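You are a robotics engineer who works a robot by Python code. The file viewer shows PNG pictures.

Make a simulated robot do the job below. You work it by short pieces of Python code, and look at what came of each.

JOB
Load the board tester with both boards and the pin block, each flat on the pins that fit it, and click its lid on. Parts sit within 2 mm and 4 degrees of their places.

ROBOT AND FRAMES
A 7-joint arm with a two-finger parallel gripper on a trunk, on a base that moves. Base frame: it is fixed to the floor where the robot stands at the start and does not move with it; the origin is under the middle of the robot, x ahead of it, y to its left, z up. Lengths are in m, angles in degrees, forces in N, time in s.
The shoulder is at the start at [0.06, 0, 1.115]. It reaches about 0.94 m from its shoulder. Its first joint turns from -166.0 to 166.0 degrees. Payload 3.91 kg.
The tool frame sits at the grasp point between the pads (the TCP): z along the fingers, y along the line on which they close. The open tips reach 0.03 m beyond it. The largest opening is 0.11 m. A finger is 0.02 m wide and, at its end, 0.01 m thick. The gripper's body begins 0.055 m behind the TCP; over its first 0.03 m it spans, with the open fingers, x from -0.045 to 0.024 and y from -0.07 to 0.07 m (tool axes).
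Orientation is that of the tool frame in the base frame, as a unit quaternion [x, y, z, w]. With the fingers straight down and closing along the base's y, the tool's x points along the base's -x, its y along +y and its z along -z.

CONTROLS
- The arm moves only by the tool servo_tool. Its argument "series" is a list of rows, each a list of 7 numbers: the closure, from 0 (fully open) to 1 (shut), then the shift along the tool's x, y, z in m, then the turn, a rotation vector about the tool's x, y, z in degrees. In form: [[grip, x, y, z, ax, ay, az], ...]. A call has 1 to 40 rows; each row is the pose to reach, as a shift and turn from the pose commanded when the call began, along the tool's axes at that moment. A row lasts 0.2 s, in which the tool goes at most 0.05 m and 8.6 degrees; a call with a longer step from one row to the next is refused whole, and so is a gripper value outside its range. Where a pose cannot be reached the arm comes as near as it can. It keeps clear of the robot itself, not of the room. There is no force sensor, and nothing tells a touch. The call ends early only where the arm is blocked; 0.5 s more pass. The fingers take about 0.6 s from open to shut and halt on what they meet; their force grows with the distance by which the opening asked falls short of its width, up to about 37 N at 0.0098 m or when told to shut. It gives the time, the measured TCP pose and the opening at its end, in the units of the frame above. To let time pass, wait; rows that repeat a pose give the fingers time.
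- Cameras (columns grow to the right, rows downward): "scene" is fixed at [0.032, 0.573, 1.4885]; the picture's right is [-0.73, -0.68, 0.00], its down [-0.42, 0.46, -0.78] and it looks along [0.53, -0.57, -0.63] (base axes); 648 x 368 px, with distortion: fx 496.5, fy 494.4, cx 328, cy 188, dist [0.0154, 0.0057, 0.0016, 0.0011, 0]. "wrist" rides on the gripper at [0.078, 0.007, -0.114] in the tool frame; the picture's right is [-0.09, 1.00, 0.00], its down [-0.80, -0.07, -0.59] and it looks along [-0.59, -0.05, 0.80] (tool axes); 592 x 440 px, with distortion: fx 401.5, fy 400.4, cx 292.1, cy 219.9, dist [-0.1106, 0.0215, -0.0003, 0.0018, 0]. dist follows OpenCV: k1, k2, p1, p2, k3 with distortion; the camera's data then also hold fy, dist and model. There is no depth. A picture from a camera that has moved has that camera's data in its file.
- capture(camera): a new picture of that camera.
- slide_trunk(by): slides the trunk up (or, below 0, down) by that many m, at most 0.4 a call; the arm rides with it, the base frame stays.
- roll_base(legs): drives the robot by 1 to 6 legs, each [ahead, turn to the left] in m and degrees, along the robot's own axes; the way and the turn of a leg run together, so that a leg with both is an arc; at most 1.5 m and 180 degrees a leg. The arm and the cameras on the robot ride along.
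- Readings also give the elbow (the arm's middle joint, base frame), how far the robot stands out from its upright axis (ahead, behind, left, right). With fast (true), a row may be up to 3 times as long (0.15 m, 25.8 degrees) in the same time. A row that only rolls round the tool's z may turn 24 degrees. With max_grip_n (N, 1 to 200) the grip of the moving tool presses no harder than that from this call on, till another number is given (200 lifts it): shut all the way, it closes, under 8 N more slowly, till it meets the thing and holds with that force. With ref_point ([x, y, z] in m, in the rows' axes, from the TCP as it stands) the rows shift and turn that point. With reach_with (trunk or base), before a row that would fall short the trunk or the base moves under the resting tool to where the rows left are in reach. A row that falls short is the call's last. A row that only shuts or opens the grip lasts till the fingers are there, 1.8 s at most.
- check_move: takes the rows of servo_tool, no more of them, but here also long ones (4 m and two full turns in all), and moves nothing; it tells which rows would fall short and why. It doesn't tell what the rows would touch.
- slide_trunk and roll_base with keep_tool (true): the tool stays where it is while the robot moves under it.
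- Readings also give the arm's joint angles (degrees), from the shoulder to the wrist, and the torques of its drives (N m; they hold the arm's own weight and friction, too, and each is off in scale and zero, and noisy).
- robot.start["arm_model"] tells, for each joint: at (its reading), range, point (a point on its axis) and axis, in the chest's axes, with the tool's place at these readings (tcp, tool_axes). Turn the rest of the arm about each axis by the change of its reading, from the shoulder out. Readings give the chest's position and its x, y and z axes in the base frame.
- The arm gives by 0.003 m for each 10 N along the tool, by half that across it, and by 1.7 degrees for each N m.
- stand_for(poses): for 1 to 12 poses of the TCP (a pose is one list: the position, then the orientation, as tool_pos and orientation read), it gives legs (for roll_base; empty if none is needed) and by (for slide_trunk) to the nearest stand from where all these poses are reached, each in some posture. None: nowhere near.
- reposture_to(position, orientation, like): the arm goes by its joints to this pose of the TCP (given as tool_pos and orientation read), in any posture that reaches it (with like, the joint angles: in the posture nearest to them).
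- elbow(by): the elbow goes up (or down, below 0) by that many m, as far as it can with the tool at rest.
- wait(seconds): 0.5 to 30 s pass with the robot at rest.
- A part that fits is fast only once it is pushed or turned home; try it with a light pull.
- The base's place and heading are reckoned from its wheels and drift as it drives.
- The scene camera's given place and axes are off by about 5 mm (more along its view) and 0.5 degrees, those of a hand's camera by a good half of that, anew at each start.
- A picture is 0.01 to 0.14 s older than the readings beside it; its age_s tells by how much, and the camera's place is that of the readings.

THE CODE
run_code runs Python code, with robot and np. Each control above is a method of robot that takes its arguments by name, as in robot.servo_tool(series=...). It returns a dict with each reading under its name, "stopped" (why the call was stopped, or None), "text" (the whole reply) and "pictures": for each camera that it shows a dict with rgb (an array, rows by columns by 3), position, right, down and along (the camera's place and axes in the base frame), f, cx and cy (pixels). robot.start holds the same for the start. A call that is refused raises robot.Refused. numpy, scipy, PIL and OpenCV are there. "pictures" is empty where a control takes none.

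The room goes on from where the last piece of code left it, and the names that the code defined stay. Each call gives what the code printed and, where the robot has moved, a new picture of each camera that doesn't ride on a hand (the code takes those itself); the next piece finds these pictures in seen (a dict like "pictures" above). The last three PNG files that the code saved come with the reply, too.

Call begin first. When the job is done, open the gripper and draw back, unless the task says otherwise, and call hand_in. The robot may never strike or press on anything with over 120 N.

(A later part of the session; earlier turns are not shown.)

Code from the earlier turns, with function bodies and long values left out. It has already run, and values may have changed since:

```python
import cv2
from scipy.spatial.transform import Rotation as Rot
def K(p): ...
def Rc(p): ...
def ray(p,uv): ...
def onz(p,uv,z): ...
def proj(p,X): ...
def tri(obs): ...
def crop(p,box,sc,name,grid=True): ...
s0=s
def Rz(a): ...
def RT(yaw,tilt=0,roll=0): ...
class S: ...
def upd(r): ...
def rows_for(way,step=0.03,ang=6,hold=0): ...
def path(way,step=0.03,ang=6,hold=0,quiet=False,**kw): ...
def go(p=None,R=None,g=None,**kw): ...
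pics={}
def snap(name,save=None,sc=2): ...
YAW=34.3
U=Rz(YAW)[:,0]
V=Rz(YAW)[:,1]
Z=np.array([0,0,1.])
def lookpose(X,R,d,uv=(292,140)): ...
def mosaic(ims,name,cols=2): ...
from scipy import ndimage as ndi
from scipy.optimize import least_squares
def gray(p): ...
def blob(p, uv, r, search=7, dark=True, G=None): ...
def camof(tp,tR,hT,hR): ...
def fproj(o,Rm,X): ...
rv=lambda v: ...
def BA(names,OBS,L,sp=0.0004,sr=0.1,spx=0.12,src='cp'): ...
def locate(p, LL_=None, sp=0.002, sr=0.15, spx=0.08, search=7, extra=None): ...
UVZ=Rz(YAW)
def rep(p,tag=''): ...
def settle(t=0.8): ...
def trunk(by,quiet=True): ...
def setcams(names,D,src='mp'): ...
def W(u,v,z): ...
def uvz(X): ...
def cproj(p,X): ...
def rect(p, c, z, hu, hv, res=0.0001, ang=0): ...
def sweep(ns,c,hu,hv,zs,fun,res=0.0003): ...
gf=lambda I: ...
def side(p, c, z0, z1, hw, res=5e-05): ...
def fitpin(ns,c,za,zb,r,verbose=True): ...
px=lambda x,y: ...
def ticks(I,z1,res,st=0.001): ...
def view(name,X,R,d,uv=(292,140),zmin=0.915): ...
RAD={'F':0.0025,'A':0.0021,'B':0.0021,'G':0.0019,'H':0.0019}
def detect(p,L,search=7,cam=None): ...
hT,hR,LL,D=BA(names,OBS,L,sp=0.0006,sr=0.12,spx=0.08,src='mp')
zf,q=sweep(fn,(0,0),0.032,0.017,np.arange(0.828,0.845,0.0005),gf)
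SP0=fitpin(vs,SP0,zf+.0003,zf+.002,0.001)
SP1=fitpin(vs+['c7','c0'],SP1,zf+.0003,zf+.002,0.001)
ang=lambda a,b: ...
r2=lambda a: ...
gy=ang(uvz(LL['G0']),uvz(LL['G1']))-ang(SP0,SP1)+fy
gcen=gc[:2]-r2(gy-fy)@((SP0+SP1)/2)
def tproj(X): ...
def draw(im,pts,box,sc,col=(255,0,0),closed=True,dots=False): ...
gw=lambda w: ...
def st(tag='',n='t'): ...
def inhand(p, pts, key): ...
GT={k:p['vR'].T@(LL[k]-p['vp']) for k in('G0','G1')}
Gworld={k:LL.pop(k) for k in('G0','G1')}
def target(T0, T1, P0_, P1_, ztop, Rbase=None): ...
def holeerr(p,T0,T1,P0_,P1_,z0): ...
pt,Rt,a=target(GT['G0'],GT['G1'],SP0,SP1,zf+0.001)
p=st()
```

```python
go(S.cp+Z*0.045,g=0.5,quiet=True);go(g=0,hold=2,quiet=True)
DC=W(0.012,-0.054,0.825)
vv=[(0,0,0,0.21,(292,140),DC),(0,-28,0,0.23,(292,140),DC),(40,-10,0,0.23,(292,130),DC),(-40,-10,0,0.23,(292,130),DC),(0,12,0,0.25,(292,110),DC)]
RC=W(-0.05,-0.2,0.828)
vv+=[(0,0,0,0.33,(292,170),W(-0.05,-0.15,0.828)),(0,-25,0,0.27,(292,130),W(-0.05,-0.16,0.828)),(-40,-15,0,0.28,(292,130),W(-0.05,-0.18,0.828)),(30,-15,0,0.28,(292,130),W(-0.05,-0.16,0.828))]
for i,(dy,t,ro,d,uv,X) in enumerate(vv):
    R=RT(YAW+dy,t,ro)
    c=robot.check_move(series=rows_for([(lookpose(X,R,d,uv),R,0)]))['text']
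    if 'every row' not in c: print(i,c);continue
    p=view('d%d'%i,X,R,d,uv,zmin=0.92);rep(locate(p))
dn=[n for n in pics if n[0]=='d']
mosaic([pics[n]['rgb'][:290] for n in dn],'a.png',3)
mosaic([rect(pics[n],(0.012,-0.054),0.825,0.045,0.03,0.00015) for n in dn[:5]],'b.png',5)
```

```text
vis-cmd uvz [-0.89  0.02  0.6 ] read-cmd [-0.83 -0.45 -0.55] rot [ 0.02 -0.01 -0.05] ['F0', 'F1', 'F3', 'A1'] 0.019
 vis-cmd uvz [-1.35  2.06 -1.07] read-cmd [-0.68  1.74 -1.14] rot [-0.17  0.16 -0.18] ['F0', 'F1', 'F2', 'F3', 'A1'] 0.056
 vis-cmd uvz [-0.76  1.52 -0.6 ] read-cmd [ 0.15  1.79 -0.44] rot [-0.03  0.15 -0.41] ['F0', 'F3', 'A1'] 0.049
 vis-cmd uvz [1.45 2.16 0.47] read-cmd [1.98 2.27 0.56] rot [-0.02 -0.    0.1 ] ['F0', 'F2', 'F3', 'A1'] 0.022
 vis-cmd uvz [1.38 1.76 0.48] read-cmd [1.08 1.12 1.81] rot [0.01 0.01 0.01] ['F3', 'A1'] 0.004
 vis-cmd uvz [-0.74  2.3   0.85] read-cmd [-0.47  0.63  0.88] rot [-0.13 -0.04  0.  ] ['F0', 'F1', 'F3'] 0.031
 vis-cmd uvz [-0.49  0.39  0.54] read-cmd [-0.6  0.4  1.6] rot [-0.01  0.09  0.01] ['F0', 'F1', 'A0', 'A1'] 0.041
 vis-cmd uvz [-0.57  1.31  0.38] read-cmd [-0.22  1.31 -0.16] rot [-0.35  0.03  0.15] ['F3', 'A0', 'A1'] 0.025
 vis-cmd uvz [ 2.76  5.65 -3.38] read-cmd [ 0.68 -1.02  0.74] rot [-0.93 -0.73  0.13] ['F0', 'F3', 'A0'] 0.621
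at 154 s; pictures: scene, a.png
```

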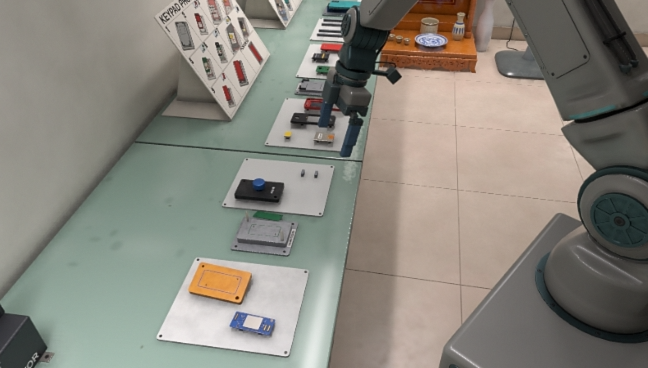

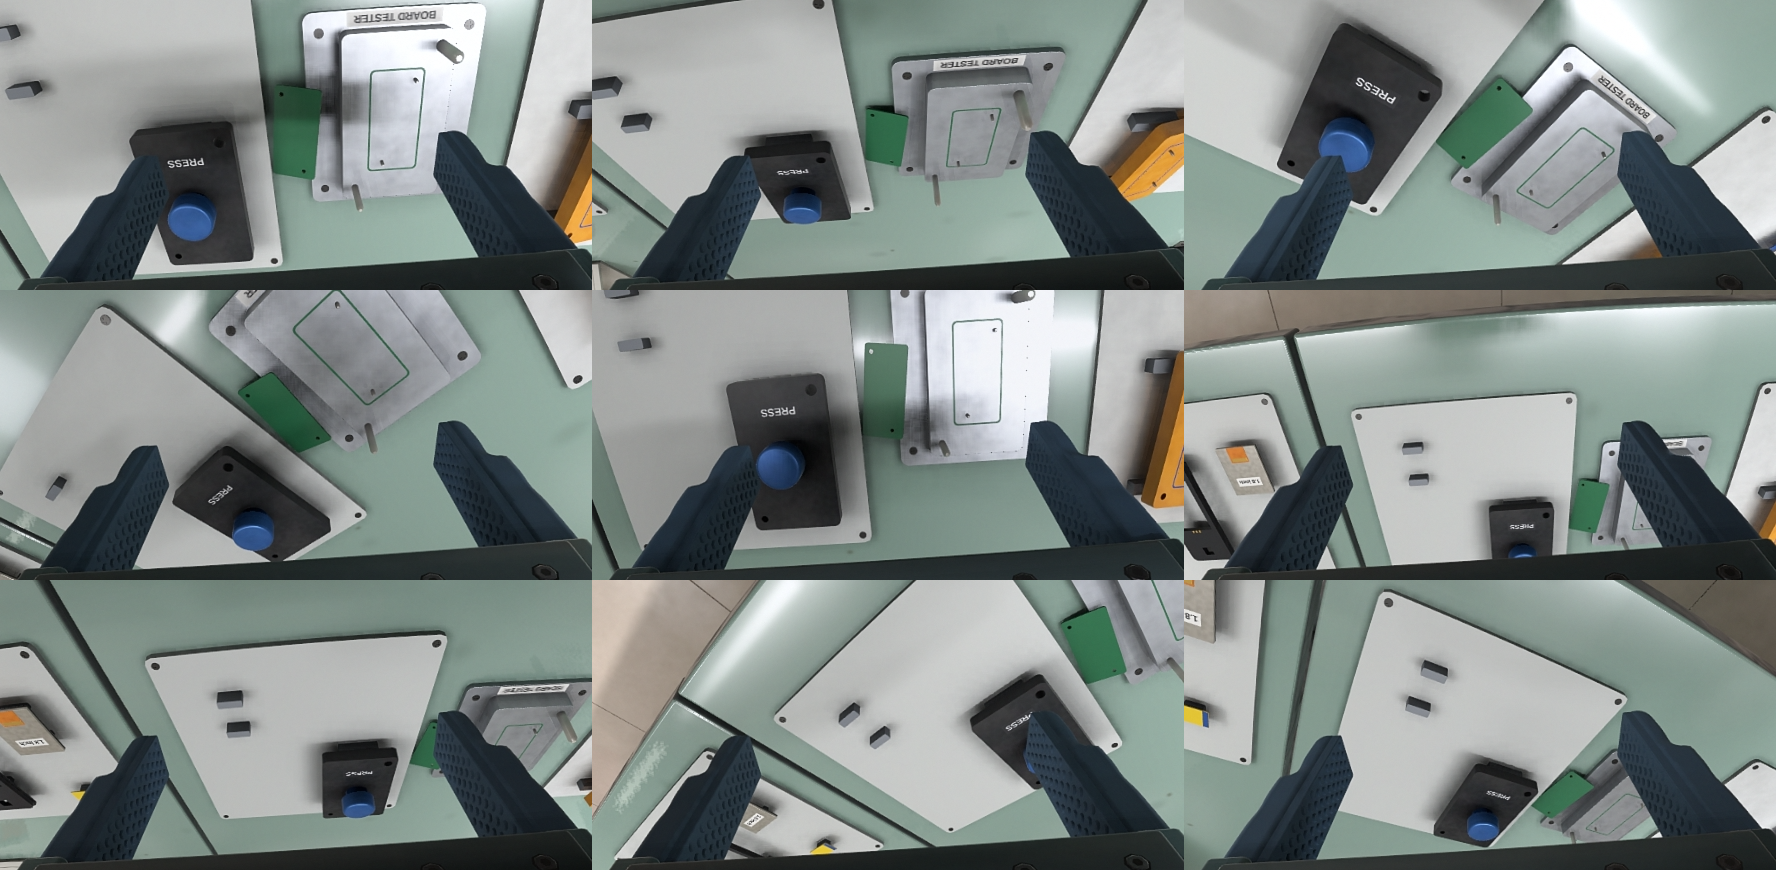

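```python
def BA2(names,fixed,free,sp=0.0007,sr=0.12,spx=0.08,search=4,manual=None):
    A={**fixed,**free}
    O={n:detect(pics[n],A,search,pics[n]['cam']) for n in names}
    for (n,k),uv in (manual or {}).items(): O[n][k]=np.array(uv,float)
    ln=[k for k in free if sum(k in O[n] for n in names)>=2]
    x0=np.r_[np.concatenate([free[k] for k in ln]),np.zeros(6*len(names))]
    def un(x): return {**fixed,**dict(zip(ln,x[:3*len(ln)].reshape(-1,3)))},x[3*len(ln):].reshape(-1,6)
    def f(x,det=False):
        A,D=un(x);res=[]
        for n,d in zip(names,D):
            p=pics[n];tp=p['mp']+d[:3];tR=rv(d[3:])@p['cR'];ks=[k for k in O[n] if k in A]
            res.append(((fproj(tp+tR@hT,tR@hR,[A[k] for k in ks])-[O[n][k] for k in ks])/spx).ravel() if ks else np.zeros(0))
        if det: return res
        return np.r_[np.concatenate(res),(D[:,:3]/sp).ravel(),(D[:,3:]/np.radians(sr)).ravel()]
    s=least_squares(f,x0,x_scale=0.001,loss='soft_l1',f_scale=2)
    A,D=un(s.x);setcams(names,D)
    for n,r in zip(names,f(s.x,True)): print(n,list(O[n]),round(r.std()*spx,3) if len(r) else None)
    for k in ln: print(k,np.round(uvz(A[k])*1e3,2))
    return {k:A[k] for k in ln}
locate(pics['d8'],search=3)
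c5=pics['d5']['cam']
fr={'A3':onz(c5,(1358-1184,416-290),0.8237)[0],'A2':onz(c5,(1569-1184,400-290),0.8237)[0]};print({k:uvz(v) for k,v in fr.items()})
pics['d8']['cam']=camof(pics['d8']['mp'],pics['d8']['cR'],hT,hR)
LL.pop('A3',None)
RAD['D']=0.0012
fr['D0']=onz(pics['d0']['cam'],(282,94),0.825)[0];fr['D1']=onz(pics['d0']['cam'],(303.5,171.5),0.825)[0]
new=BA2(dn+['a2','a3','a4'],LL,fr,search=5)
LL.update({k:new[k] for k in('A2','A3')})
mosaic([rect(pics[n],(0.012,-0.054),0.825,0.04,0.025,0.00015) for n in dn[:5]],'a.png',5)
mosaic([rect(pics[n],(-0.05,-0.2),0.8236,0.04,0.025,0.00015) for n in dn[5:]],'b.png',4)
print('table edge',[np.round(uvz(onz(c5,uv,0.8206)[0])*1e3,1) for uv in[(1300-1184,337-290),(1480-1184,316-290),(1700-1184,306-290)]])
crop(pics['d5'],(60,0,330,150),5,'c.png');
```

```text
{'A3': array([-0.0965, -0.2384,  0.8237]), 'A2': array([-0.0949, -0.0749,  0.8237])}
d0 ['F0', 'F1', 'F3', 'A1', 'D0', 'D1'] 0.055
d1 ['F0', 'F1', 'F2', 'F3', 'A1', 'D0'] 0.074
d2 ['F0', 'F3', 'A1', 'D0'] 0.049
d3 ['F0', 'F2', 'F3', 'A1', 'D0', 'D1'] 0.081
d4 ['F3', 'A1', 'D1'] 0.014
d5 ['F0', 'F1', 'F3', 'A3', 'A2', 'D0', 'D1'] 0.05
d6 ['F0', 'F1', 'A0', 'A1', 'A3', 'A2'] 0.039
d7 ['F3', 'A0', 'A1', 'A3', 'D0', 'D1'] 0.145
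d8 ['F0', 'F3', 'A3', 'A2', 'D0'] 0.064
a2 ['F0', 'F3'] 0.014
a3 ['F3', 'A0'] 0.004
a4 ['A0', 'A3'] 0.003
A3 [ -96.06 -238.46  823.61]
A2 [-94.81 -75.25 823.96]
D0 [-16.47 -59.5  823.27]
D1 [ 30.96 -50.75 826.1 ]
table edge [array([-159.8, -267. ,  820.6]), array([-160. , -137.5,  820.6]), array([-157.3,   15.5,  820.6])]
at 154 s; pictures: a.png, b.png, c.png
```

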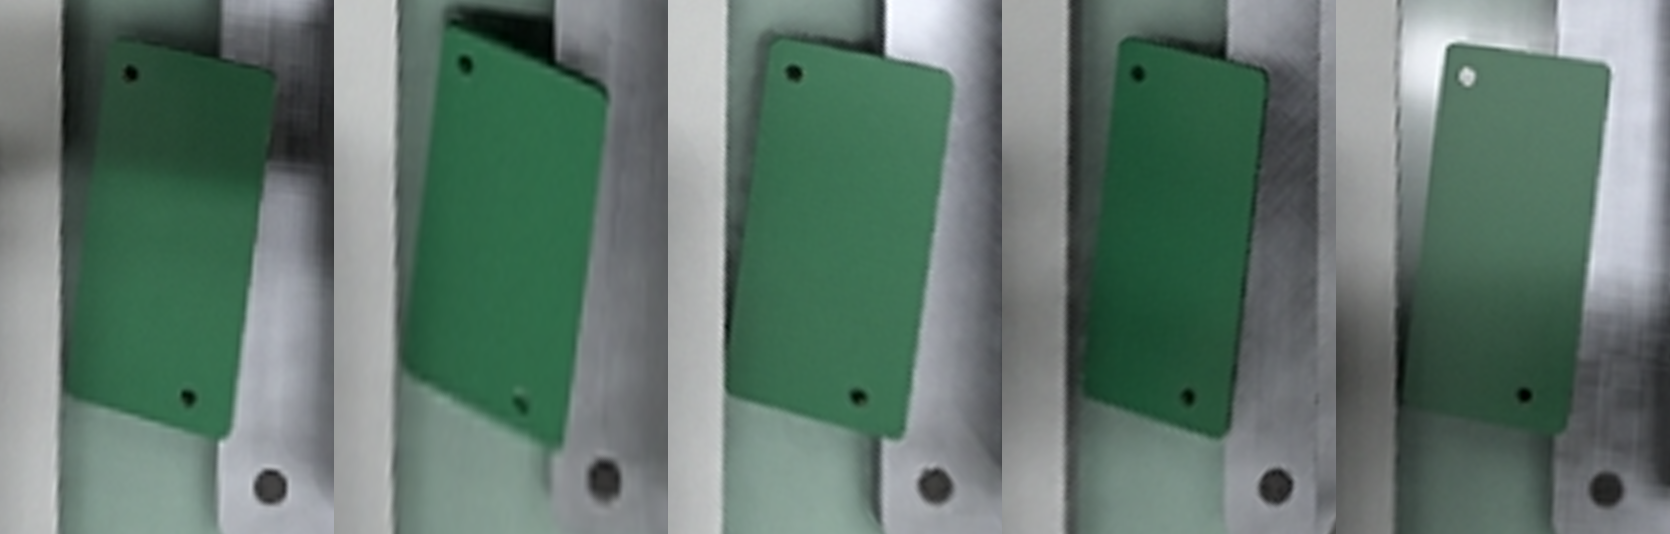

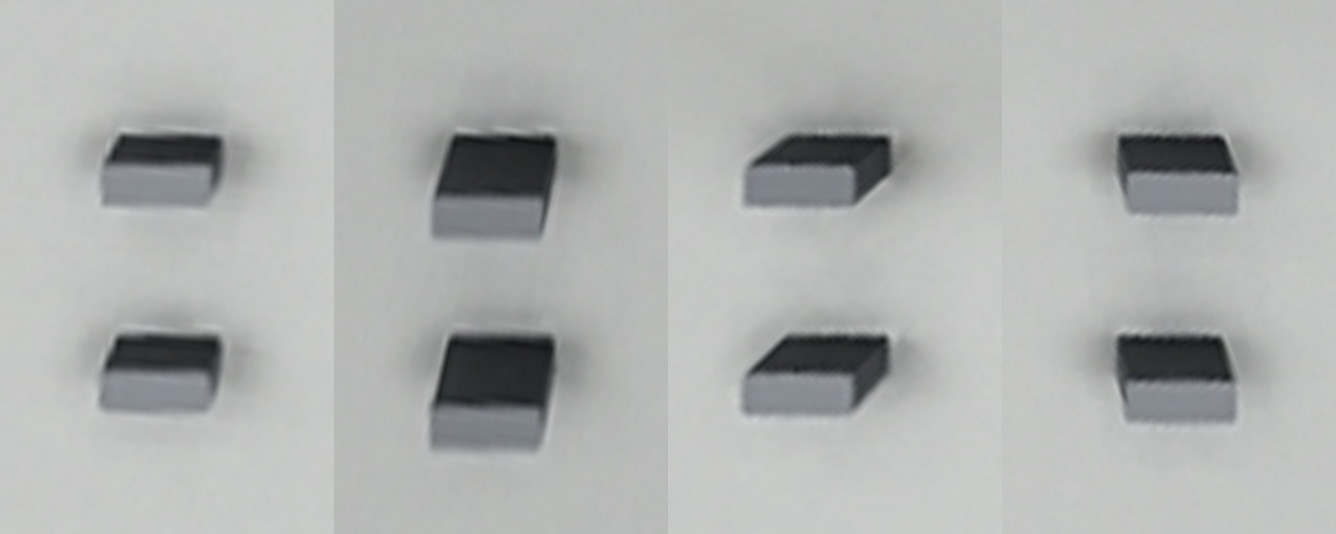

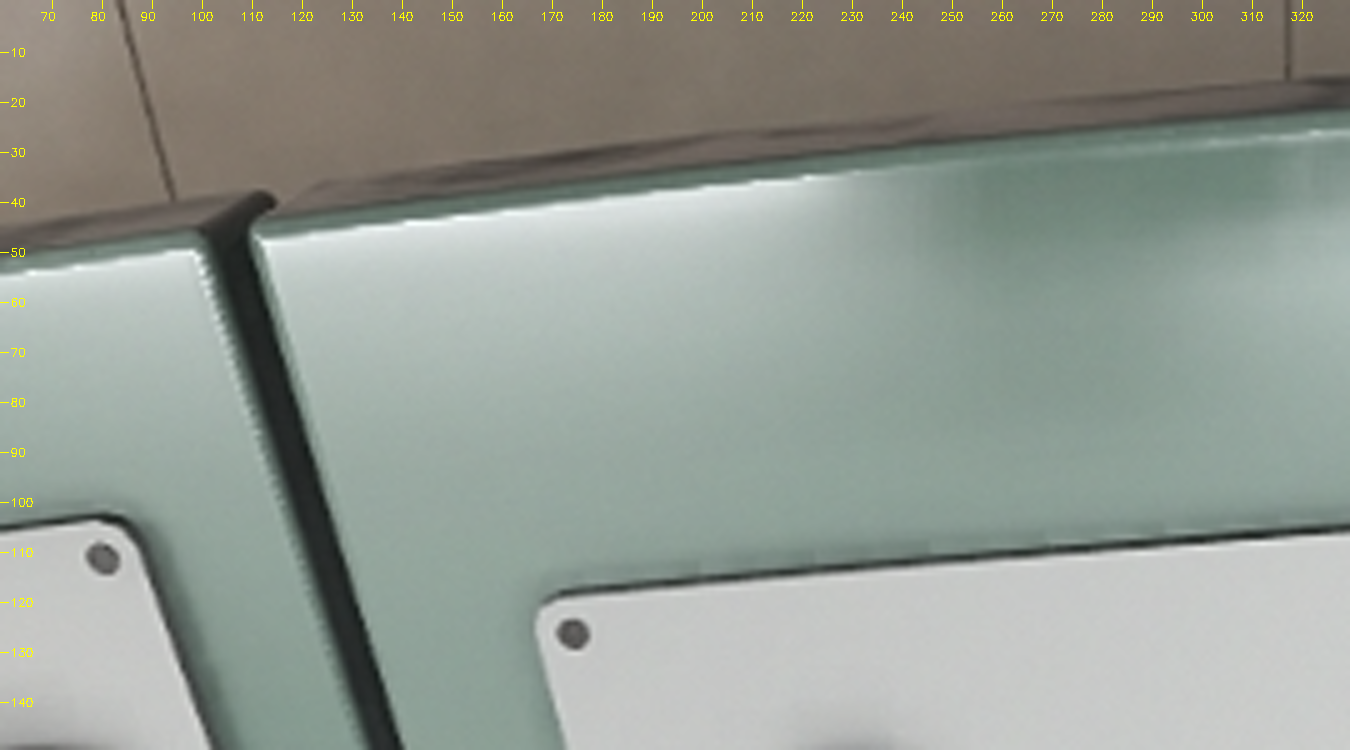

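```python
def scene(): return robot.capture(camera='scene')['pictures']['scene']
def yawx(d): return np.degrees(np.arctan2(-d[1],-d[0]))   # yaw at which tool x points along d
P=np.array([0.42,0.16,1.02])
R=RT(yawx(s0['right']))
go(S.cp+Z*0.05,quiet=True)
go(P,R,g=gw(0.064));settle();s1=scene();p1=(S.pos.copy(),S.R.copy())
ims=[]
def handplot(s,pos,R,plane):
    xs=np.arange(-0.1,0.13,0.0004);zs=np.arange(-0.2,0.05,0.0004);A,B=np.meshgrid(xs,zs)
    T=np.stack([A,0*A,B],-1) if plane=='x' else np.stack([0*A,A,B],-1)
    m=proj(s,pos+T.reshape(-1,3)@R.T).reshape(A.shape+(2,)).astype(np.float32)
    I=cv2.remap(s['rgb'],m[...,0],m[...,1],cv2.INTER_CUBIC)
    for x in range(-100,130,20): X=int((x/1e3+.1)/.0004);cv2.line(I,(X,0),(X,8),(255,255,0));cv2.putText(I,str(x),(X-10,20),0,.35,(255,255,0))
    for z in range(-200,50,20): Y=int((z/1e3+.2)/.0004);cv2.line(I,(0,Y),(8,Y),(255,255,0));cv2.putText(I,str(z),(10,Y+4),0,.35,(255,255,0))
    return I
# face the camera squarely: tool y along the line of sight
los=P+Z*0.08-s0['position'];los/=np.linalg.norm(los)
x=R[:,0]-los*(R[:,0]@los);x/=np.linalg.norm(x);y=los*np.sign(los@R[:,1]);R2=np.c_[x,y,np.cross(x,y)]
print(robot.check_move(series=rows_for([(P,R2,S.g)]))['text'])
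go(P,R2);settle();s2=scene();ims.append(handplot(s2,S.pos,S.R,'x'))
R3=R2@Rz(90 if True else -90)
print(robot.check_move(series=rows_for([(P,R3,S.g)]))['text'])
go(P,R3);settle();s3=scene();ims.append(handplot(s3,S.pos,S.R,'y'))
mosaic(ims,'a.png')
```

```text
t 157.5 pos [0.4215 0.1612 1.0205] err mm [1.5 1.2 0.5] rot [0.   0.   0.12] w 0.0677
every row is in reach
t 159.8 pos [0.4203 0.1604 1.0186] err mm [ 0.3  0.4 -1.4] rot [-0.17  0.04 -0.21] w 0.0636
every row is in reach
t 164.0 pos [0.4198 0.1606 1.0197] err mm [-0.2  0.6 -0.3] rot [ 0.19 -0.07  0.19] w 0.0636
at 165 s; pictures: scene, a.png
```

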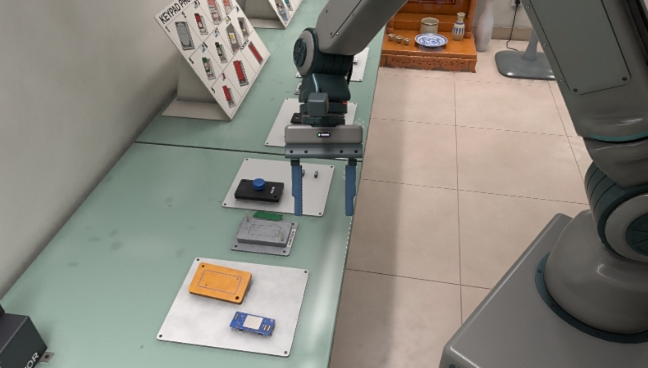

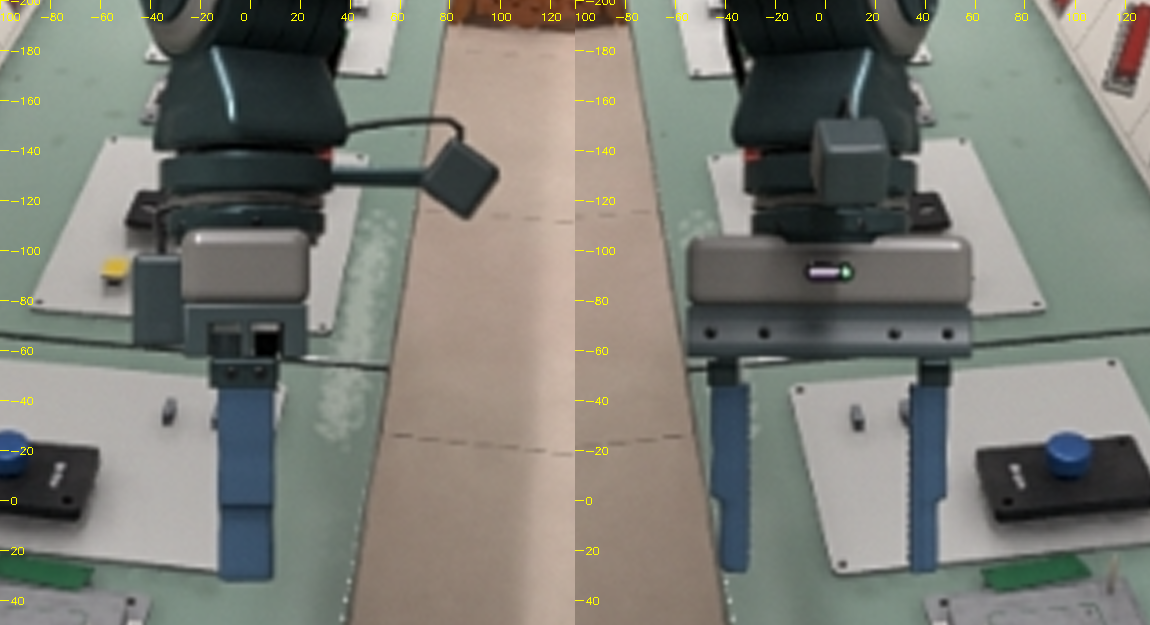

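```python
def fg_green(p):
    I=p['rgb'].astype(float);return (I[...,1]-I[...,0])/(I[...,1]+I[...,0]+10)
def boxfit(views,c,R,dims,feat,fitdims=False,search=3,cr=0.003,sign=1,minG=0.02,skip=None,holes=None,prior=None,its=4,verbose=True):
    # c: centre of top face, R: columns (length, width, normal). views: list of (cam, pic). silhouette edges
    c=np.array(c,float);dims=np.array(dims,float);F=[ndi.spline_filter(feat(p)) for _,p in views]
    def pts(dims):
        Lh,Wh=dims[0]/2,dims[1]/2;P=[];N=[]
        for s in(-1,1):
            for t in np.linspace(-1,1,24): P.append([t*(Lh-cr),s*Wh,0]);N.append([0,s,0])
            for t in np.linspace(-1,1,12): P.append([s*Lh,t*(Wh-cr),0]);N.append([s,0,0])
        return np.array(P),np.array(N,float)
    for it in range(its):
        P,N=pts(dims);M=[]
        for (cam,p),Fi in zip(views,F):
            o,Rm=cam['position'],Rc(cam);X=c+P@R.T;Nw=N@R.T
            up=np.sign((o-c)@R[:,2]);facing=((o-X)*Nw).sum(1)>0
            dz=np.where(facing==(up>0),-dims[2],0.);X=X+dz[:,None]*R[:,2]
            q=fproj(o,Rm,X);tq=fproj(o,Rm,X+np.cross(R[:,2],Nw)*1e-4)-q;n=np.c_[tq[:,1],-tq[:,0]];n/=np.linalg.norm(n,axis=1,keepdims=True)
            n*=np.sign(((q-fproj(o,Rm,c-R[:,2]*dims[2]/2))*n).sum(1))[:,None]
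            ss=np.arange(-search,search+.01,0.1);Q=q[:,None]+ss[None,:,None]*n[:,None]
            pr=ndi.map_coordinates(Fi,[Q[...,1],Q[...,0]],order=3,prefilter=False,mode='nearest')
            g=-sign*ndi.gaussian_filter1d(pr,4,axis=1,order=1)*10
            if sign==0: g=np.abs(ndi.gaussian_filter1d(pr,4,axis=1,order=1)*10)
            k=g.argmax(1);ok=(g.max(1)>minG)&(k>1)&(k<len(ss)-2)&(q[:,1]>2)&(q[:,1]<270)&(q[:,0]>2)&(q[:,0]<589)
            if skip is not None: ok&=~skip(P,N)
            M.append((o,Rm,ok,dz,q+ss[k][:,None]*n,n))
        def f(x):
            d=dims+np.r_[x[6:8],0] if fitdims else dims;P,_=pts(d);R2=rv(x[3:6])@R;res=[]
            for j,(o,Rm,ok,dz,q,n) in enumerate(M):
                X=c+x[:3]+P@R2.T+dz[:,None]*R2[:,2];res.append(((fproj(o,Rm,X)-q)*n).sum(1)[ok])
                for Hl,uv in (holes[j] if holes else []): res.append(4*(fproj(o,Rm,c+x[:3]+R2@Hl)[0]-uv))
            res.append(x*(0.01 if prior is None else prior))
            return np.concatenate(res)
        s=least_squares(f,np.zeros(8),x_scale=0.001,loss='cauchy',f_scale=0.25)
        c=c+s.x[:3];R=rv(s.x[3:6])@R
        if fitdims:dims=dims+np.r_[s.x[6:8],0]
    if verbose:print('n',len(s.fun),'med',round(np.median(np.abs(s.fun)),3),'dims',np.round(dims*1e3,2))
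    return c,R,dims
def eul(R): return np.round(Rot.from_matrix(UVZ.T@R).as_euler('ZYX',degrees=True),2)
VW=lambda ns:[(pics[n]['cam'],pics[n]) for n in ns]
gray3=lambda p:-gray(p)/255
c,R,GD=boxfit(VW(['a1','a2','a3','a5','a6','g1','t1']),W(gcen[0],gcen[1],0.8246),Rz(YAW+gy),(0.056,0.025,0.001),gray3,True)
print(uvz(c)*1e3,eul(R),[np.round(R.T@(Gworld[k]-c)*1e3,2) for k in Gworld])
Rd=Rz(YAW-7)@Rot.from_euler('x',11,degrees=True).as_matrix()
cd,Rd,_=boxfit(VW(dn[:4]),(new['D0']+new['D1'])/2+Rd[:,1]*0.0015,Rd,GD,fg_green)
print(uvz(cd)*1e3,eul(Rd),[np.round(Rd.T@(new[k]-cd)*1e3,2) for k in('D0','D1')])
def corners(c,R,d): return np.array([c+R@[a*d[0]/2,b*d[1]/2,z] for z in(0,-d[2]) for a,b in((-1,-1),(-1,1),(1,1),(1,-1))])
print(uvz(corners(cd,Rd,GD))*1e3)
zr,q=sweep(dn[5:],(-0.052,-0.1995),0.0175,0.007,np.arange(0.829,0.838,0.0005),lambda I:I[...,2]-I[...,0]);print(zr,q)
mosaic([rect(pics[n],(-0.052,-0.1995),0.8336,0.025,0.015,0.0001) for n in dn[5:]],'b.png',4)
```

```text
n 512 med 0.1 dims [56.01 26.07  1.  ]
[  13.3194 -189.4515  824.5597] [-11.18   0.17  -0.05] [array([-23.03,   8.97,   0.02]), array([23.08, -6.  ,  0.04])]
n 296 med 0.118 dims [56.01 26.07  1.  ]
[  7.552  -53.8829 824.5199] [-7.33  1.71 15.42] [array([-23.06,  -8.84,   0.42]), array([22.76,  6.48,  0.56])]
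[[-21.9177 -62.7629 821.8928]
 [-18.5061 -37.8619 828.8231]
 [ 37.0216 -45.003  827.1471]
 [ 33.6101 -69.904  820.2168]
 [-21.9124 -62.4954 820.9292]
 [-18.5008 -37.5945 827.8595]
 [ 37.027  -44.7356 826.1835]
 [ 33.6154 -69.6365 819.2532]]
0.8320541706930982 0.9672685586966707
at 165 s; pictures: b.png
```

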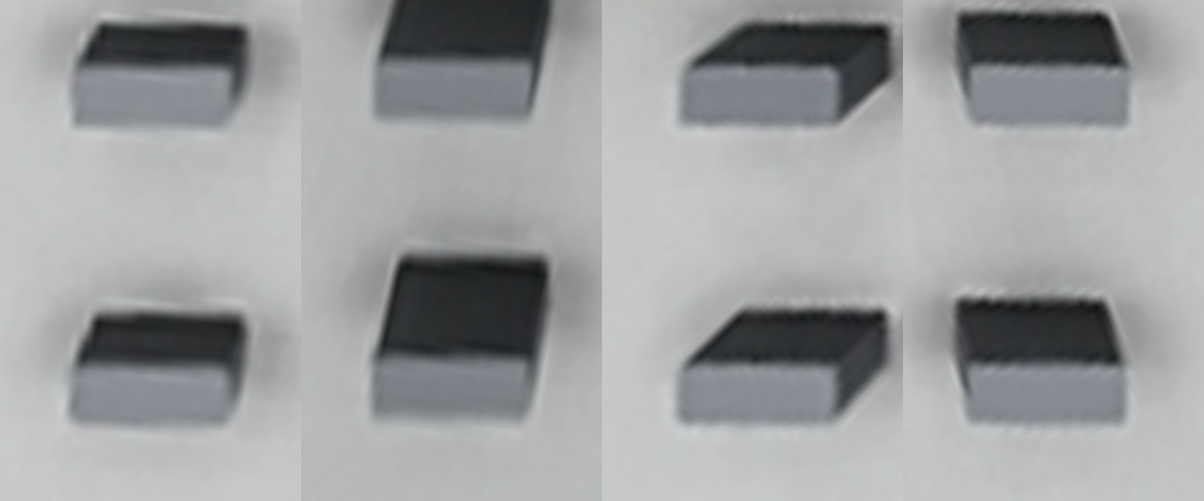

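```python
ya=YAW-90-7.33
RA=RT(ya)
PA=cd+RA[:,0]*0.004;PA[2]=0.8242+0.0306
path([(W(-0.05,0.0,0.98),RT(YAW-50),gw(0.068))],ang=8)
go(PA+Z*0.05,RA);settle()
LL['D0']=new['D0'];LL['D1']=new['D1']
p=st()
print(RT(YAW-180,65)[:,2]@UVZ,RT(YAW-180,65)[:,0]@UVZ,RT(YAW-180,-65)[:,2]@UVZ,RT(YAW-180,-65)[:,0]@UVZ)
for R in [RT(YAW-180,65)]:
    rows=rows_for([(W(-0.07,-0.06,0.90),RA,0),(W(-0.07,-0.2,0.90),RT(YAW-180),0),(W(-0.10,-0.2,0.87),R,0),(W(-0.10,-0.2,0.85),R,0)],ang=8)
    print(len(rows),robot.check_move(series=rows)['text'])
crop(p,(0,0,592,300),2,'a.png');
```

```text
t 166.6 pos [0.544  0.1214 0.9789] err mm [ 0.6  0.3 -1.1] rot [0.03 0.23 0.19] w 0.0676
t 168.6 pos [0.6182 0.1131 0.9054] err mm [-1.3  0.5  0.6] rot [0.16 0.04 0.  ] w 0.0676
 cmd [  8.06 -49.92 904.8 ] vis [  8.23 -48.99 904.6 ] read [  7.4 -48.5 905.3] rot [ 0.14 -0.05  0.12] ['F0', 'F3', 'A1', 'A2', 'D0', 'D1'] 0.14 0.0676 [-22.88, -5.14]
[ 0.9063  0.     -0.4226] [0.4226 0.     0.9063] [-0.9063 -0.     -0.4226] [ 0.4226  0.     -0.9063]
24 every row is in reach
at 169 s; pictures: scene, a.png
```

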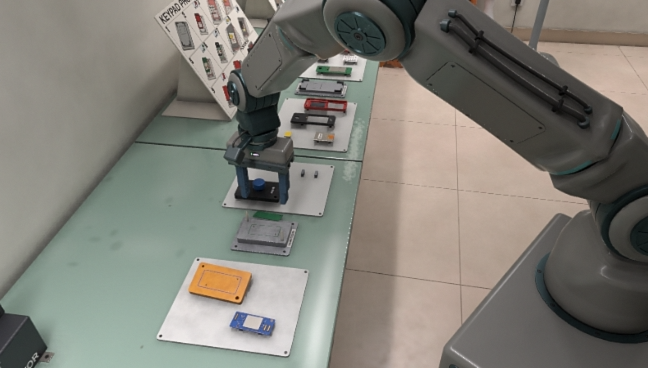

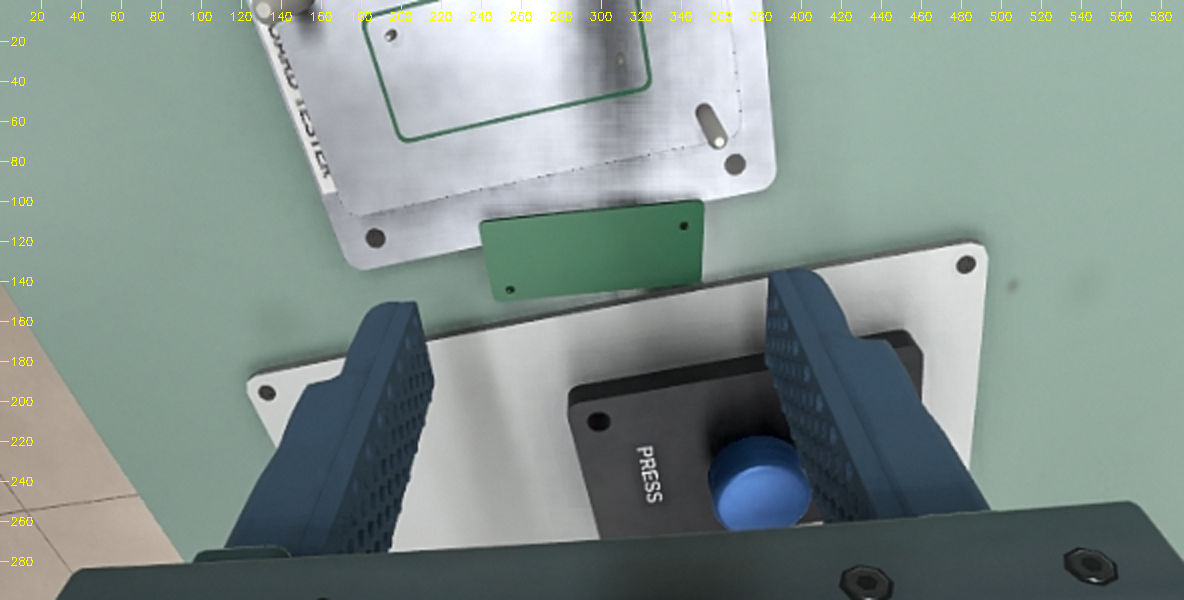

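```python
for k in('D0','D1'): LL.pop(k)
go(PA+Z*0.008-V*0.001,step=0.012,quiet=True);settle();p=st()
off=p['vp']-p['cp']
go(PA+Z*0.002-off,step=0.003,quiet=True);settle();p=st()
go(PA-off-Z*0.0003,step=0.003,quiet=True);settle();p=st(n='e0');print(uvz(PA)*1e3)
c2,R2,_=boxfit(VW(dn[:4]+['e0']),cd,Rd,GD,fg_green);print(uvz(c2)*1e3,eul(R2))
crop(p,(150,80,450,280),4,'a.png');
```

```text
cmd [  8.06 -50.92 862.8 ] vis [  8.55 -50.44 862.77] read [  7.3 -49.7 862.9] rot [-0.01 -0.    0.06] ['F0', 'A2'] 0.005 0.0676 [-23.54, -4.9]
 cmd [  7.57 -50.39 856.83] vis [  8.78 -49.09 856.09] read [  8.7 -46.9 857.9] rot [ 0.01 -0.04  0.06] ['F0', 'A2'] 0.006 0.0676 [-23.44, -4.87]
 cmd [  7.57 -50.39 854.53] vis [  7.84 -49.25 853.72] read [  7.9 -50.  853.6] rot [-0.    0.01  0.07] ['F0', 'A2'] 0.006 0.0676 [-23.48, -4.82]
[  8.0623 -49.9156 854.8   ]
n 368 med 0.2 dims [56.01 26.07  1.  ]
[  7.3974 -53.8916 824.669 ] [-7.28  1.74 15.16]
at 174 s; pictures: scene, a.png
```

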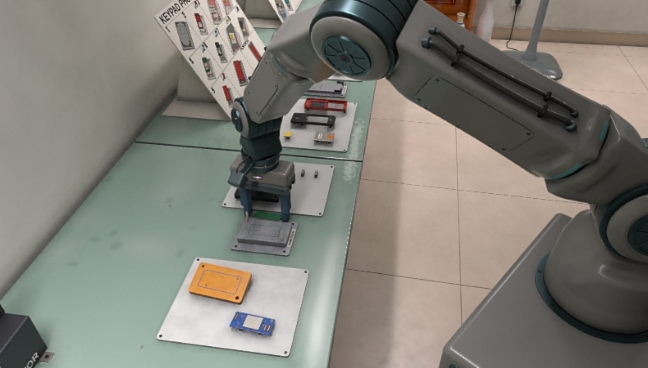

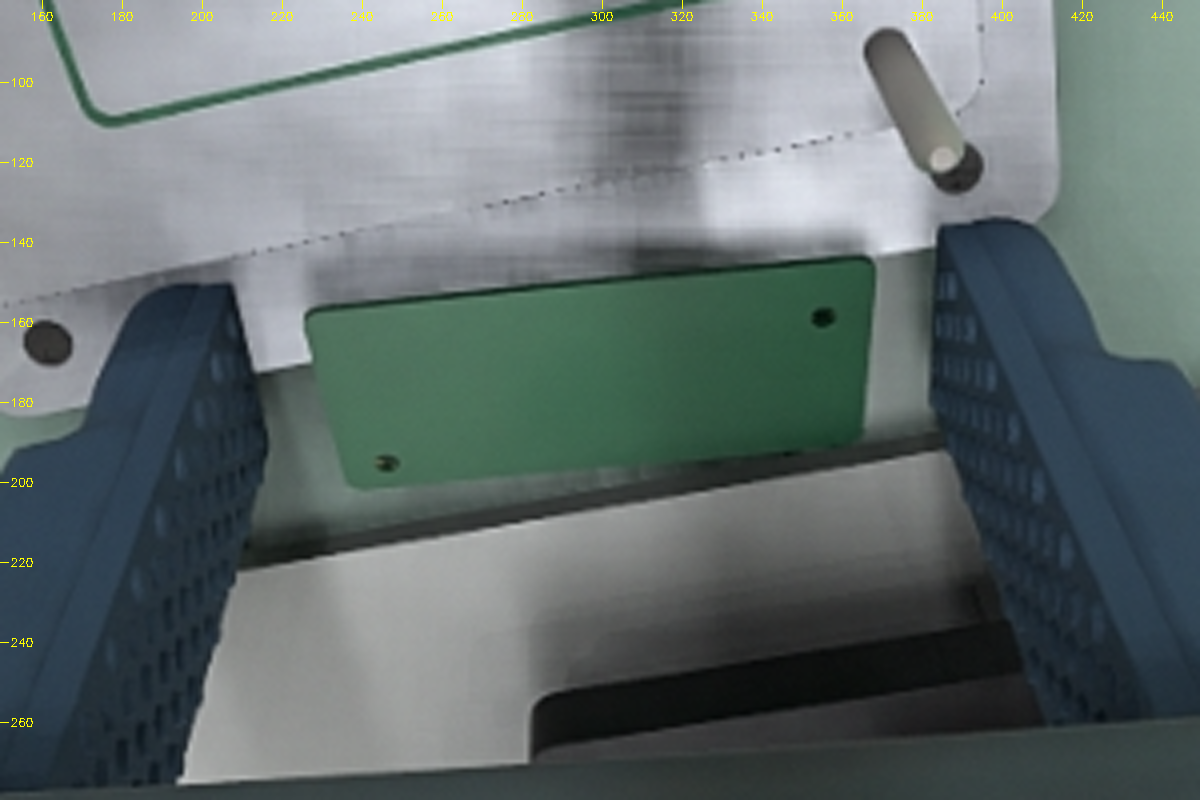

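```python
go(S.cp-Z*0.0008,quiet=True);settle();p=st()
go(g=gw(0.060),hold=2,quiet=True,max_grip_n=6);settle(0.5)
go(g=1,hold=3,quiet=True,max_grip_n=6);settle(1.0);p=st(n='e1')
TC=camof(np.zeros(3),np.eye(3),hT,hR)
def holesD(p,c,R):
    Hl={'D0':np.array([-.023,-.009,0]),'D1':np.array([.023,.006,0])}
    o=detect(p,{k:c+R@v for k,v in Hl.items()},4,TC);return [[(Hl[k],o[k]) for k in o]]
def inh(p,c,R):
    c,R,_=boxfit([(TC,p)],c,R,GD,fg_green,holes=holesD(p,c,R),search=4)
    print('in hand',np.round(c*1e3,2),'normal',np.round(R[:,2],3),'long',np.round(R[:,0],3),'angle',np.degrees(np.arctan2(-R[0,2],-R[2,2])));return c,R
ch,Rh=inh(p,p['vR'].T@(cd-p['vp']),p['vR'].T@Rd)
go(S.cp+Z*0.007,step=0.002,quiet=True);settle(1);p=st(n='e2');ch,Rh=inh(p,ch,Rh)
settle(3);p=st(n='e3');ch,Rh=inh(p,ch,Rh)
mosaic([crop(pics[n],(180,110,420,240),5,None) for n in('e1','e3')],'a.png',1)
```

```text
cmd [  7.57 -50.39 853.73] vis [  7.98 -49.15 853.98] read [  8.  -50.  853.5] rot [-0.01  0.02  0.05] ['F0', 'A2'] 0.005 0.0677 [-22.25, -4.43]
 cmd [  7.57 -50.39 853.73] vis [  8.47 -49.22 854.08] read [  8.5 -50.1 853.5] rot [-0.01  0.02  0.14] ['F0', 'A2'] 0.011 0.0557 [-22.0, -3.83]
n 84 med 0.214 dims [56.01 26.07  1.  ]
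in hand [-4.87 -0.24 29.16] normal [-0.259  0.037 -0.965] long [-0.004  0.999  0.039] angle 15.003780630810526
 cmd [  7.57 -50.39 860.73] vis [  8.92 -49.89 859.9 ] read [  7.8 -49.4 858.8] rot [-0.02  0.02  0.14] ['F0', 'A2'] 0.011 0.0557 [-23.44, -4.96]
n 82 med 0.217 dims [56.01 26.07  1.  ]
in hand [-5.36 -0.03 30.02] normal [-0.227  0.065 -0.972] long [-0.006  0.998  0.068] angle 13.147741317604318
 cmd [  7.57 -50.39 860.73] vis [  8.91 -49.9  859.83] read [  7.8 -49.4 858.7] rot [-0.02  0.02  0.14] ['F0', 'A2'] 0.011 0.0557 [-23.57, -4.72]
n 82 med 0.276 dims [56.01 26.07  1.  ]
in hand [-4.93 -0.13 29.25] normal [-0.23   0.055 -0.972] long [0.002 0.998 0.056] angle 13.325898171461015
at 185 s; pictures: scene, a.png
```

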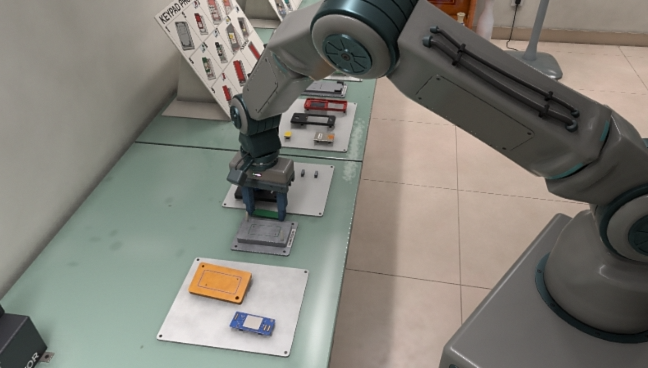

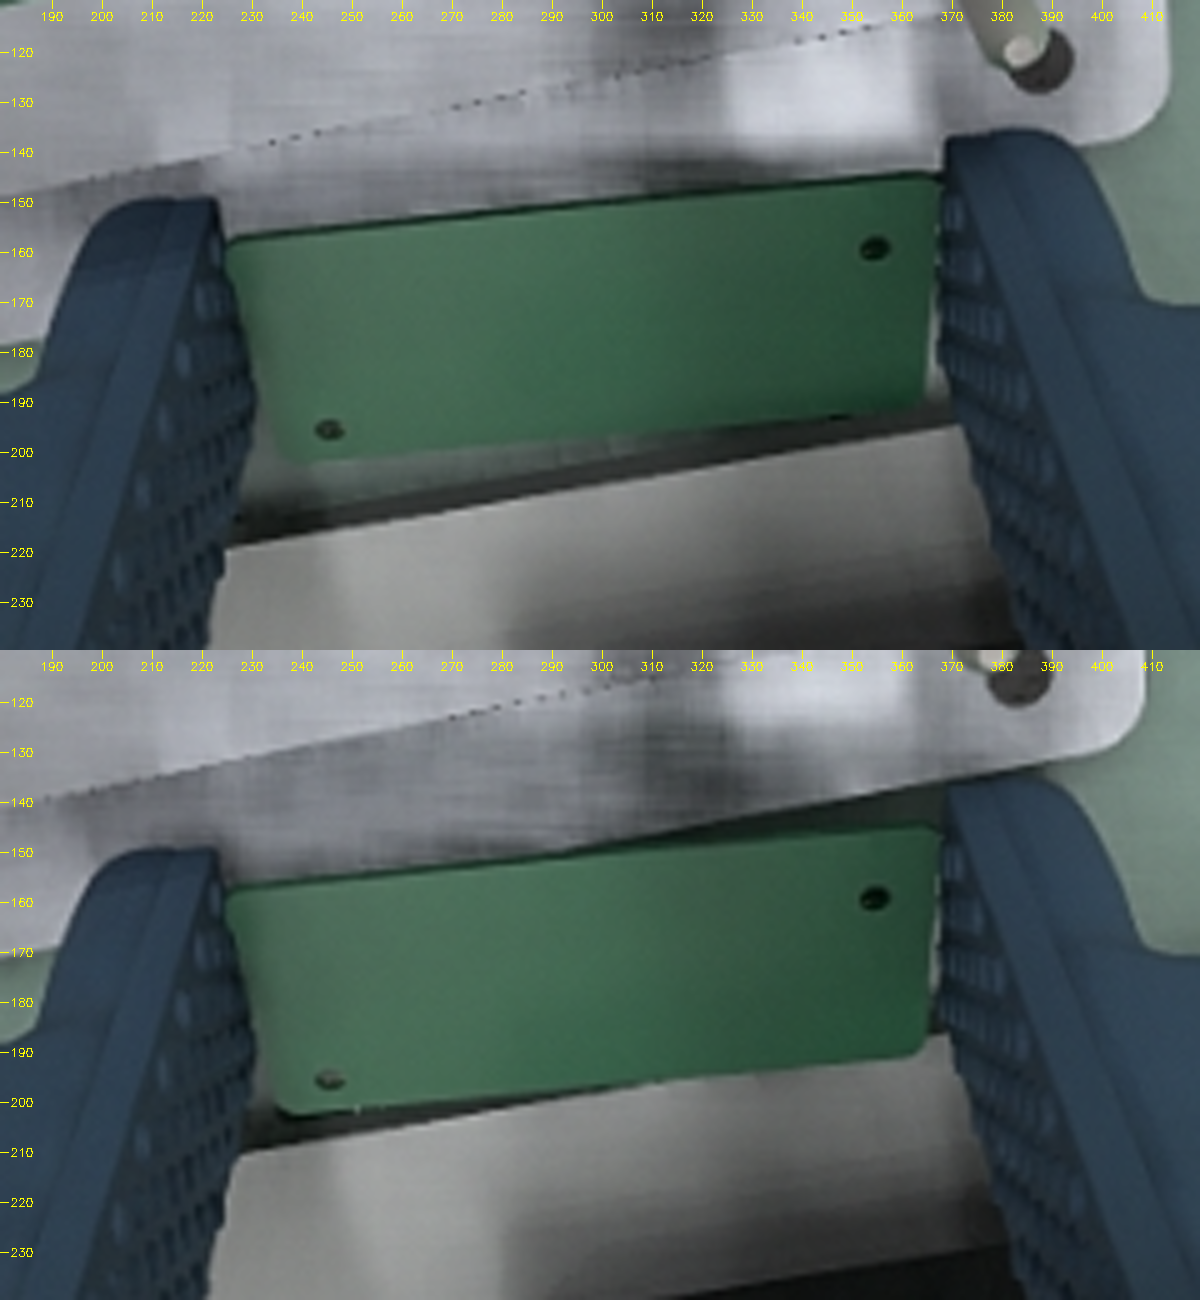

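```python
p=pics['e1'];ch=p['vR'].T@(cd-p['vp']);Rh=p['vR'].T@Rd;print(ch*1e3,Rh)
H0=holesD(pics['e3'],ch,Rh)[0];print(H0)
def chk(n='t'):
    p=st(n=n);h=holesD(p,ch,Rh)[0];print('   holes',[np.round(x[1],2) for x in h]);assert p['w']>0.05;return p
z1=S.cp[2]+0.004
path([(np.r_[S.cp[:2],z1],S.cR,1),(W(-0.03,-0.057,z1),S.cR,1),(W(-0.07,-0.06,z1),S.cR,1)],step=0.006,quiet=True);settle();chk()
path([(W(-0.075,-0.105,z1),RT(YAW-120),1),(W(-0.075,-0.135,z1),RT(YAW-180),1)],step=0.006,ang=4,quiet=True);settle();p=chk()
crop(p,(0,0,592,300),2,'a.png');
```

```text
[-4.7315 -0.315  29.5625] [[-0.0023  0.9639 -0.2662]
 [ 0.9996  0.0101  0.0279]
 [ 0.0296 -0.266  -0.9635]]
[(array([0.023, 0.006, 0.   ]), array([354.4385, 159.323 ]))]
 cmd [-70.   -60.   864.73] vis [-69.09 -58.5  863.87] read [-68.5 -58.2 863.8] rot [-0.  0.  0.] ['F0'] 0.0 0.0557 [-20.96, -4.01]
   holes [array([354.46, 159.31])]
 cmd [ -75.   -135.    864.73] vis [ -75.37 -134.49  863.93] read [ -74.5 -134.1  863.9] rot [-0.    0.    0.01] ['F0'] 0.0 0.0557 [-21.93, -3.71]
   holes []
at 195 s; pictures: scene, a.png
```

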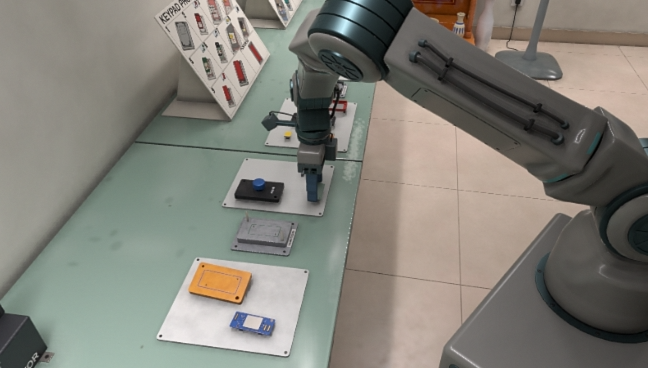

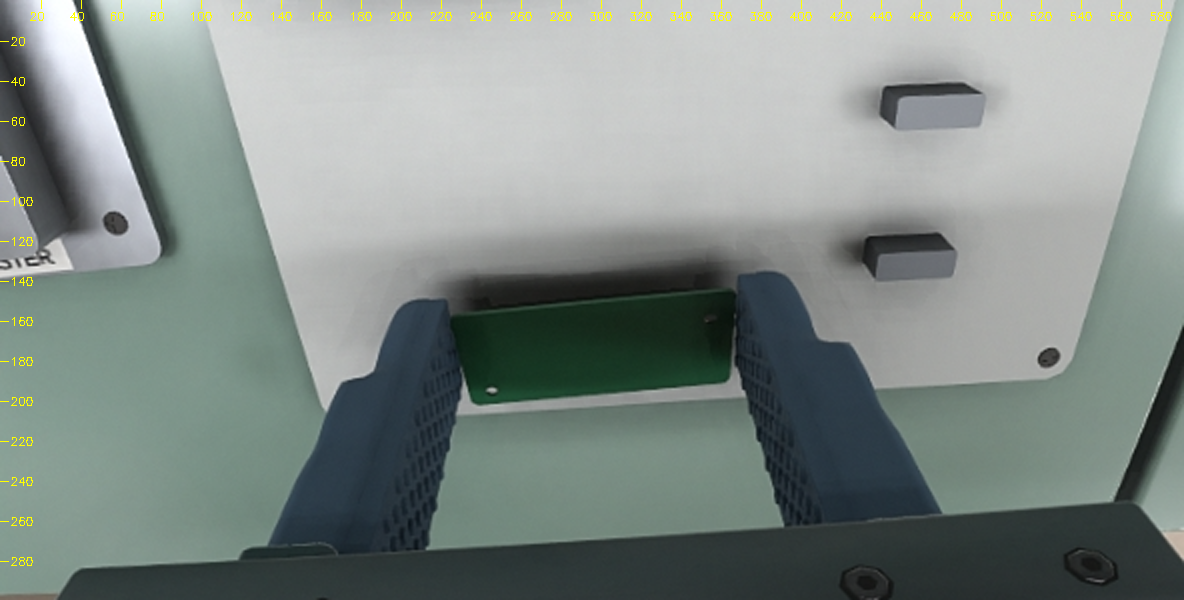

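```python
def detect(p,L,search=7,cam=None):
    o={};cam=cam or p
    for n,X in L.items():
        dd=(X-cam['position'])@Rc(cam)
        if dd[2]<0.05 or np.hypot(dd[0],dd[1])/dd[2]>1: continue
        uv=proj(cam,X)[0];r=401*RAD[n[0]]/np.linalg.norm(dd)
        try:
            if n[0]=='G':
                I=p['rgb'].astype(float);G=255*I[...,0]/(I[...,1]+I[...,0]+20)*2
                b=blob(p,uv,r,min(search,4),dark=False,G=G)
            elif n[0]=='H':
                I=p['rgb'].astype(float);G=255*I[...,0]/(I[...,2]+I[...,0]+20)*2
                b=blob(p,uv,r,min(search,4),dark=False,G=G)
            else: b=blob(p,uv,r,search)
        except Exception as e: b=None
        if b and b['res']<max(0.25,0.065*r) and b['con']>25 and 0.75<b['b']/r<1.45 and b['a']/b['b']>0.4: o[n]=b['c']
    return o
p=st(n='e4')
zs,q=sweep(['a1','a2','a3','a5','a6','g1'],gcen+r2(gy)@[-0.012,0],0.003,0.008,np.arange(0.824,0.830,0.00025),lambda I:I.sum(2),res=0.0002);print('shield top',zs,q)
ims=[]
for n in ['e4','d6','d8']:
    ims.append(rect(pics[n],(-0.052,-0.1995),0.8326,0.025,0.015,0.0001))
mosaic(ims,'b.png',3)
al=np.radians(9)
wd=np.sin(al)*U+np.cos(al)*Z;nb=-np.cos(al)*U+np.sin(al)*Z
RB=np.c_[np.cross(wd,nb),wd,nb];RL=RB@Rh.T
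print('tilt',np.degrees(np.arccos(-RL[2,2])),RL[:,1]@UVZ)
ET=ch+Rh@[0,-0.013,-0.001]
HP=np.array([[x,y,z] for x,z,ys in[(-.0105,.0306,(.028,.04)),(.0105,.0306,(.028,.04)),(-.045,-.06,(.056,)),(.025,-.056,(.056,)),(.101,-.131,(.022,)),(.088,-.112,(.022,))] for y0 in ys for y in(-y0,y0)])
def low(pos,R): return np.round(((pos+HP@R.T)[:,2]-0.8236)*1e3,1)
PL=W(-0.0745,-0.2035,0.8236)-RL@ET
print(uvz(PL),low(PL,RL))
way=[];Ra=S.cR;rvv=Rot.from_matrix(Ra.T@RL).as_rotvec();E0=S.cp+Ra@ET;print(uvz(E0))
for t in np.linspace(0,1,9)[1:]:
    R=Ra@rv(rvv*t);E=E0+(W(-0.083,-0.15,0.8336)-E0)*t;way.append((E-R@ET,R,1))
print(robot.check_move(series=rows_for(way,0.008,3))['text'],[low(w[0],w[1]).min() for w in way])
path(way,0.008,3,quiet=True);settle();p=chk('e5');print(S.r['joint angles'])
crop(p,(0,0,592,300),2,'a.png');
```

```text
cmd [ -75.   -135.    864.73] vis [ -75.37 -134.49  863.93] read [ -74.5 -134.1  863.9] rot [-0.    0.    0.01] ['F0'] 0.0 0.0557 [-21.93, -3.71]
shield top 0.8268131095720697 0.9678259679367371
tilt 65.57564897293587 [-0.026  -0.9996  0.0144]
[-0.0984 -0.2029  0.8531] [  6.9   7.7   6.7   7.9  26.   26.8  25.9  27.   12.6  14.2  74.6  76.3 175.3 176.  155.6 156.3]
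[-0.092  -0.1345  0.8307]
every row is in reach [np.float64(11.6), np.float64(12.7), np.float64(13.6), np.float64(14.5), np.float64(15.2), np.float64(15.9), np.float64(16.4), np.float64(16.7)]
 cmd [-106.91 -149.43  863.13] vis [-106.82 -149.91  862.76] read [-107.5 -148.1  862.3] rot [ 0.01  0.07 -0.01] ['F0', 'F3', 'A2', 'A3'] 0.04 0.0557 [-20.7, -1.72]
   holes []
[1.0, 58.9, -21.1, 121.9, 131.1, 78.1, 12.7]
at 201 s; pictures: scene, b.png, a.png
```

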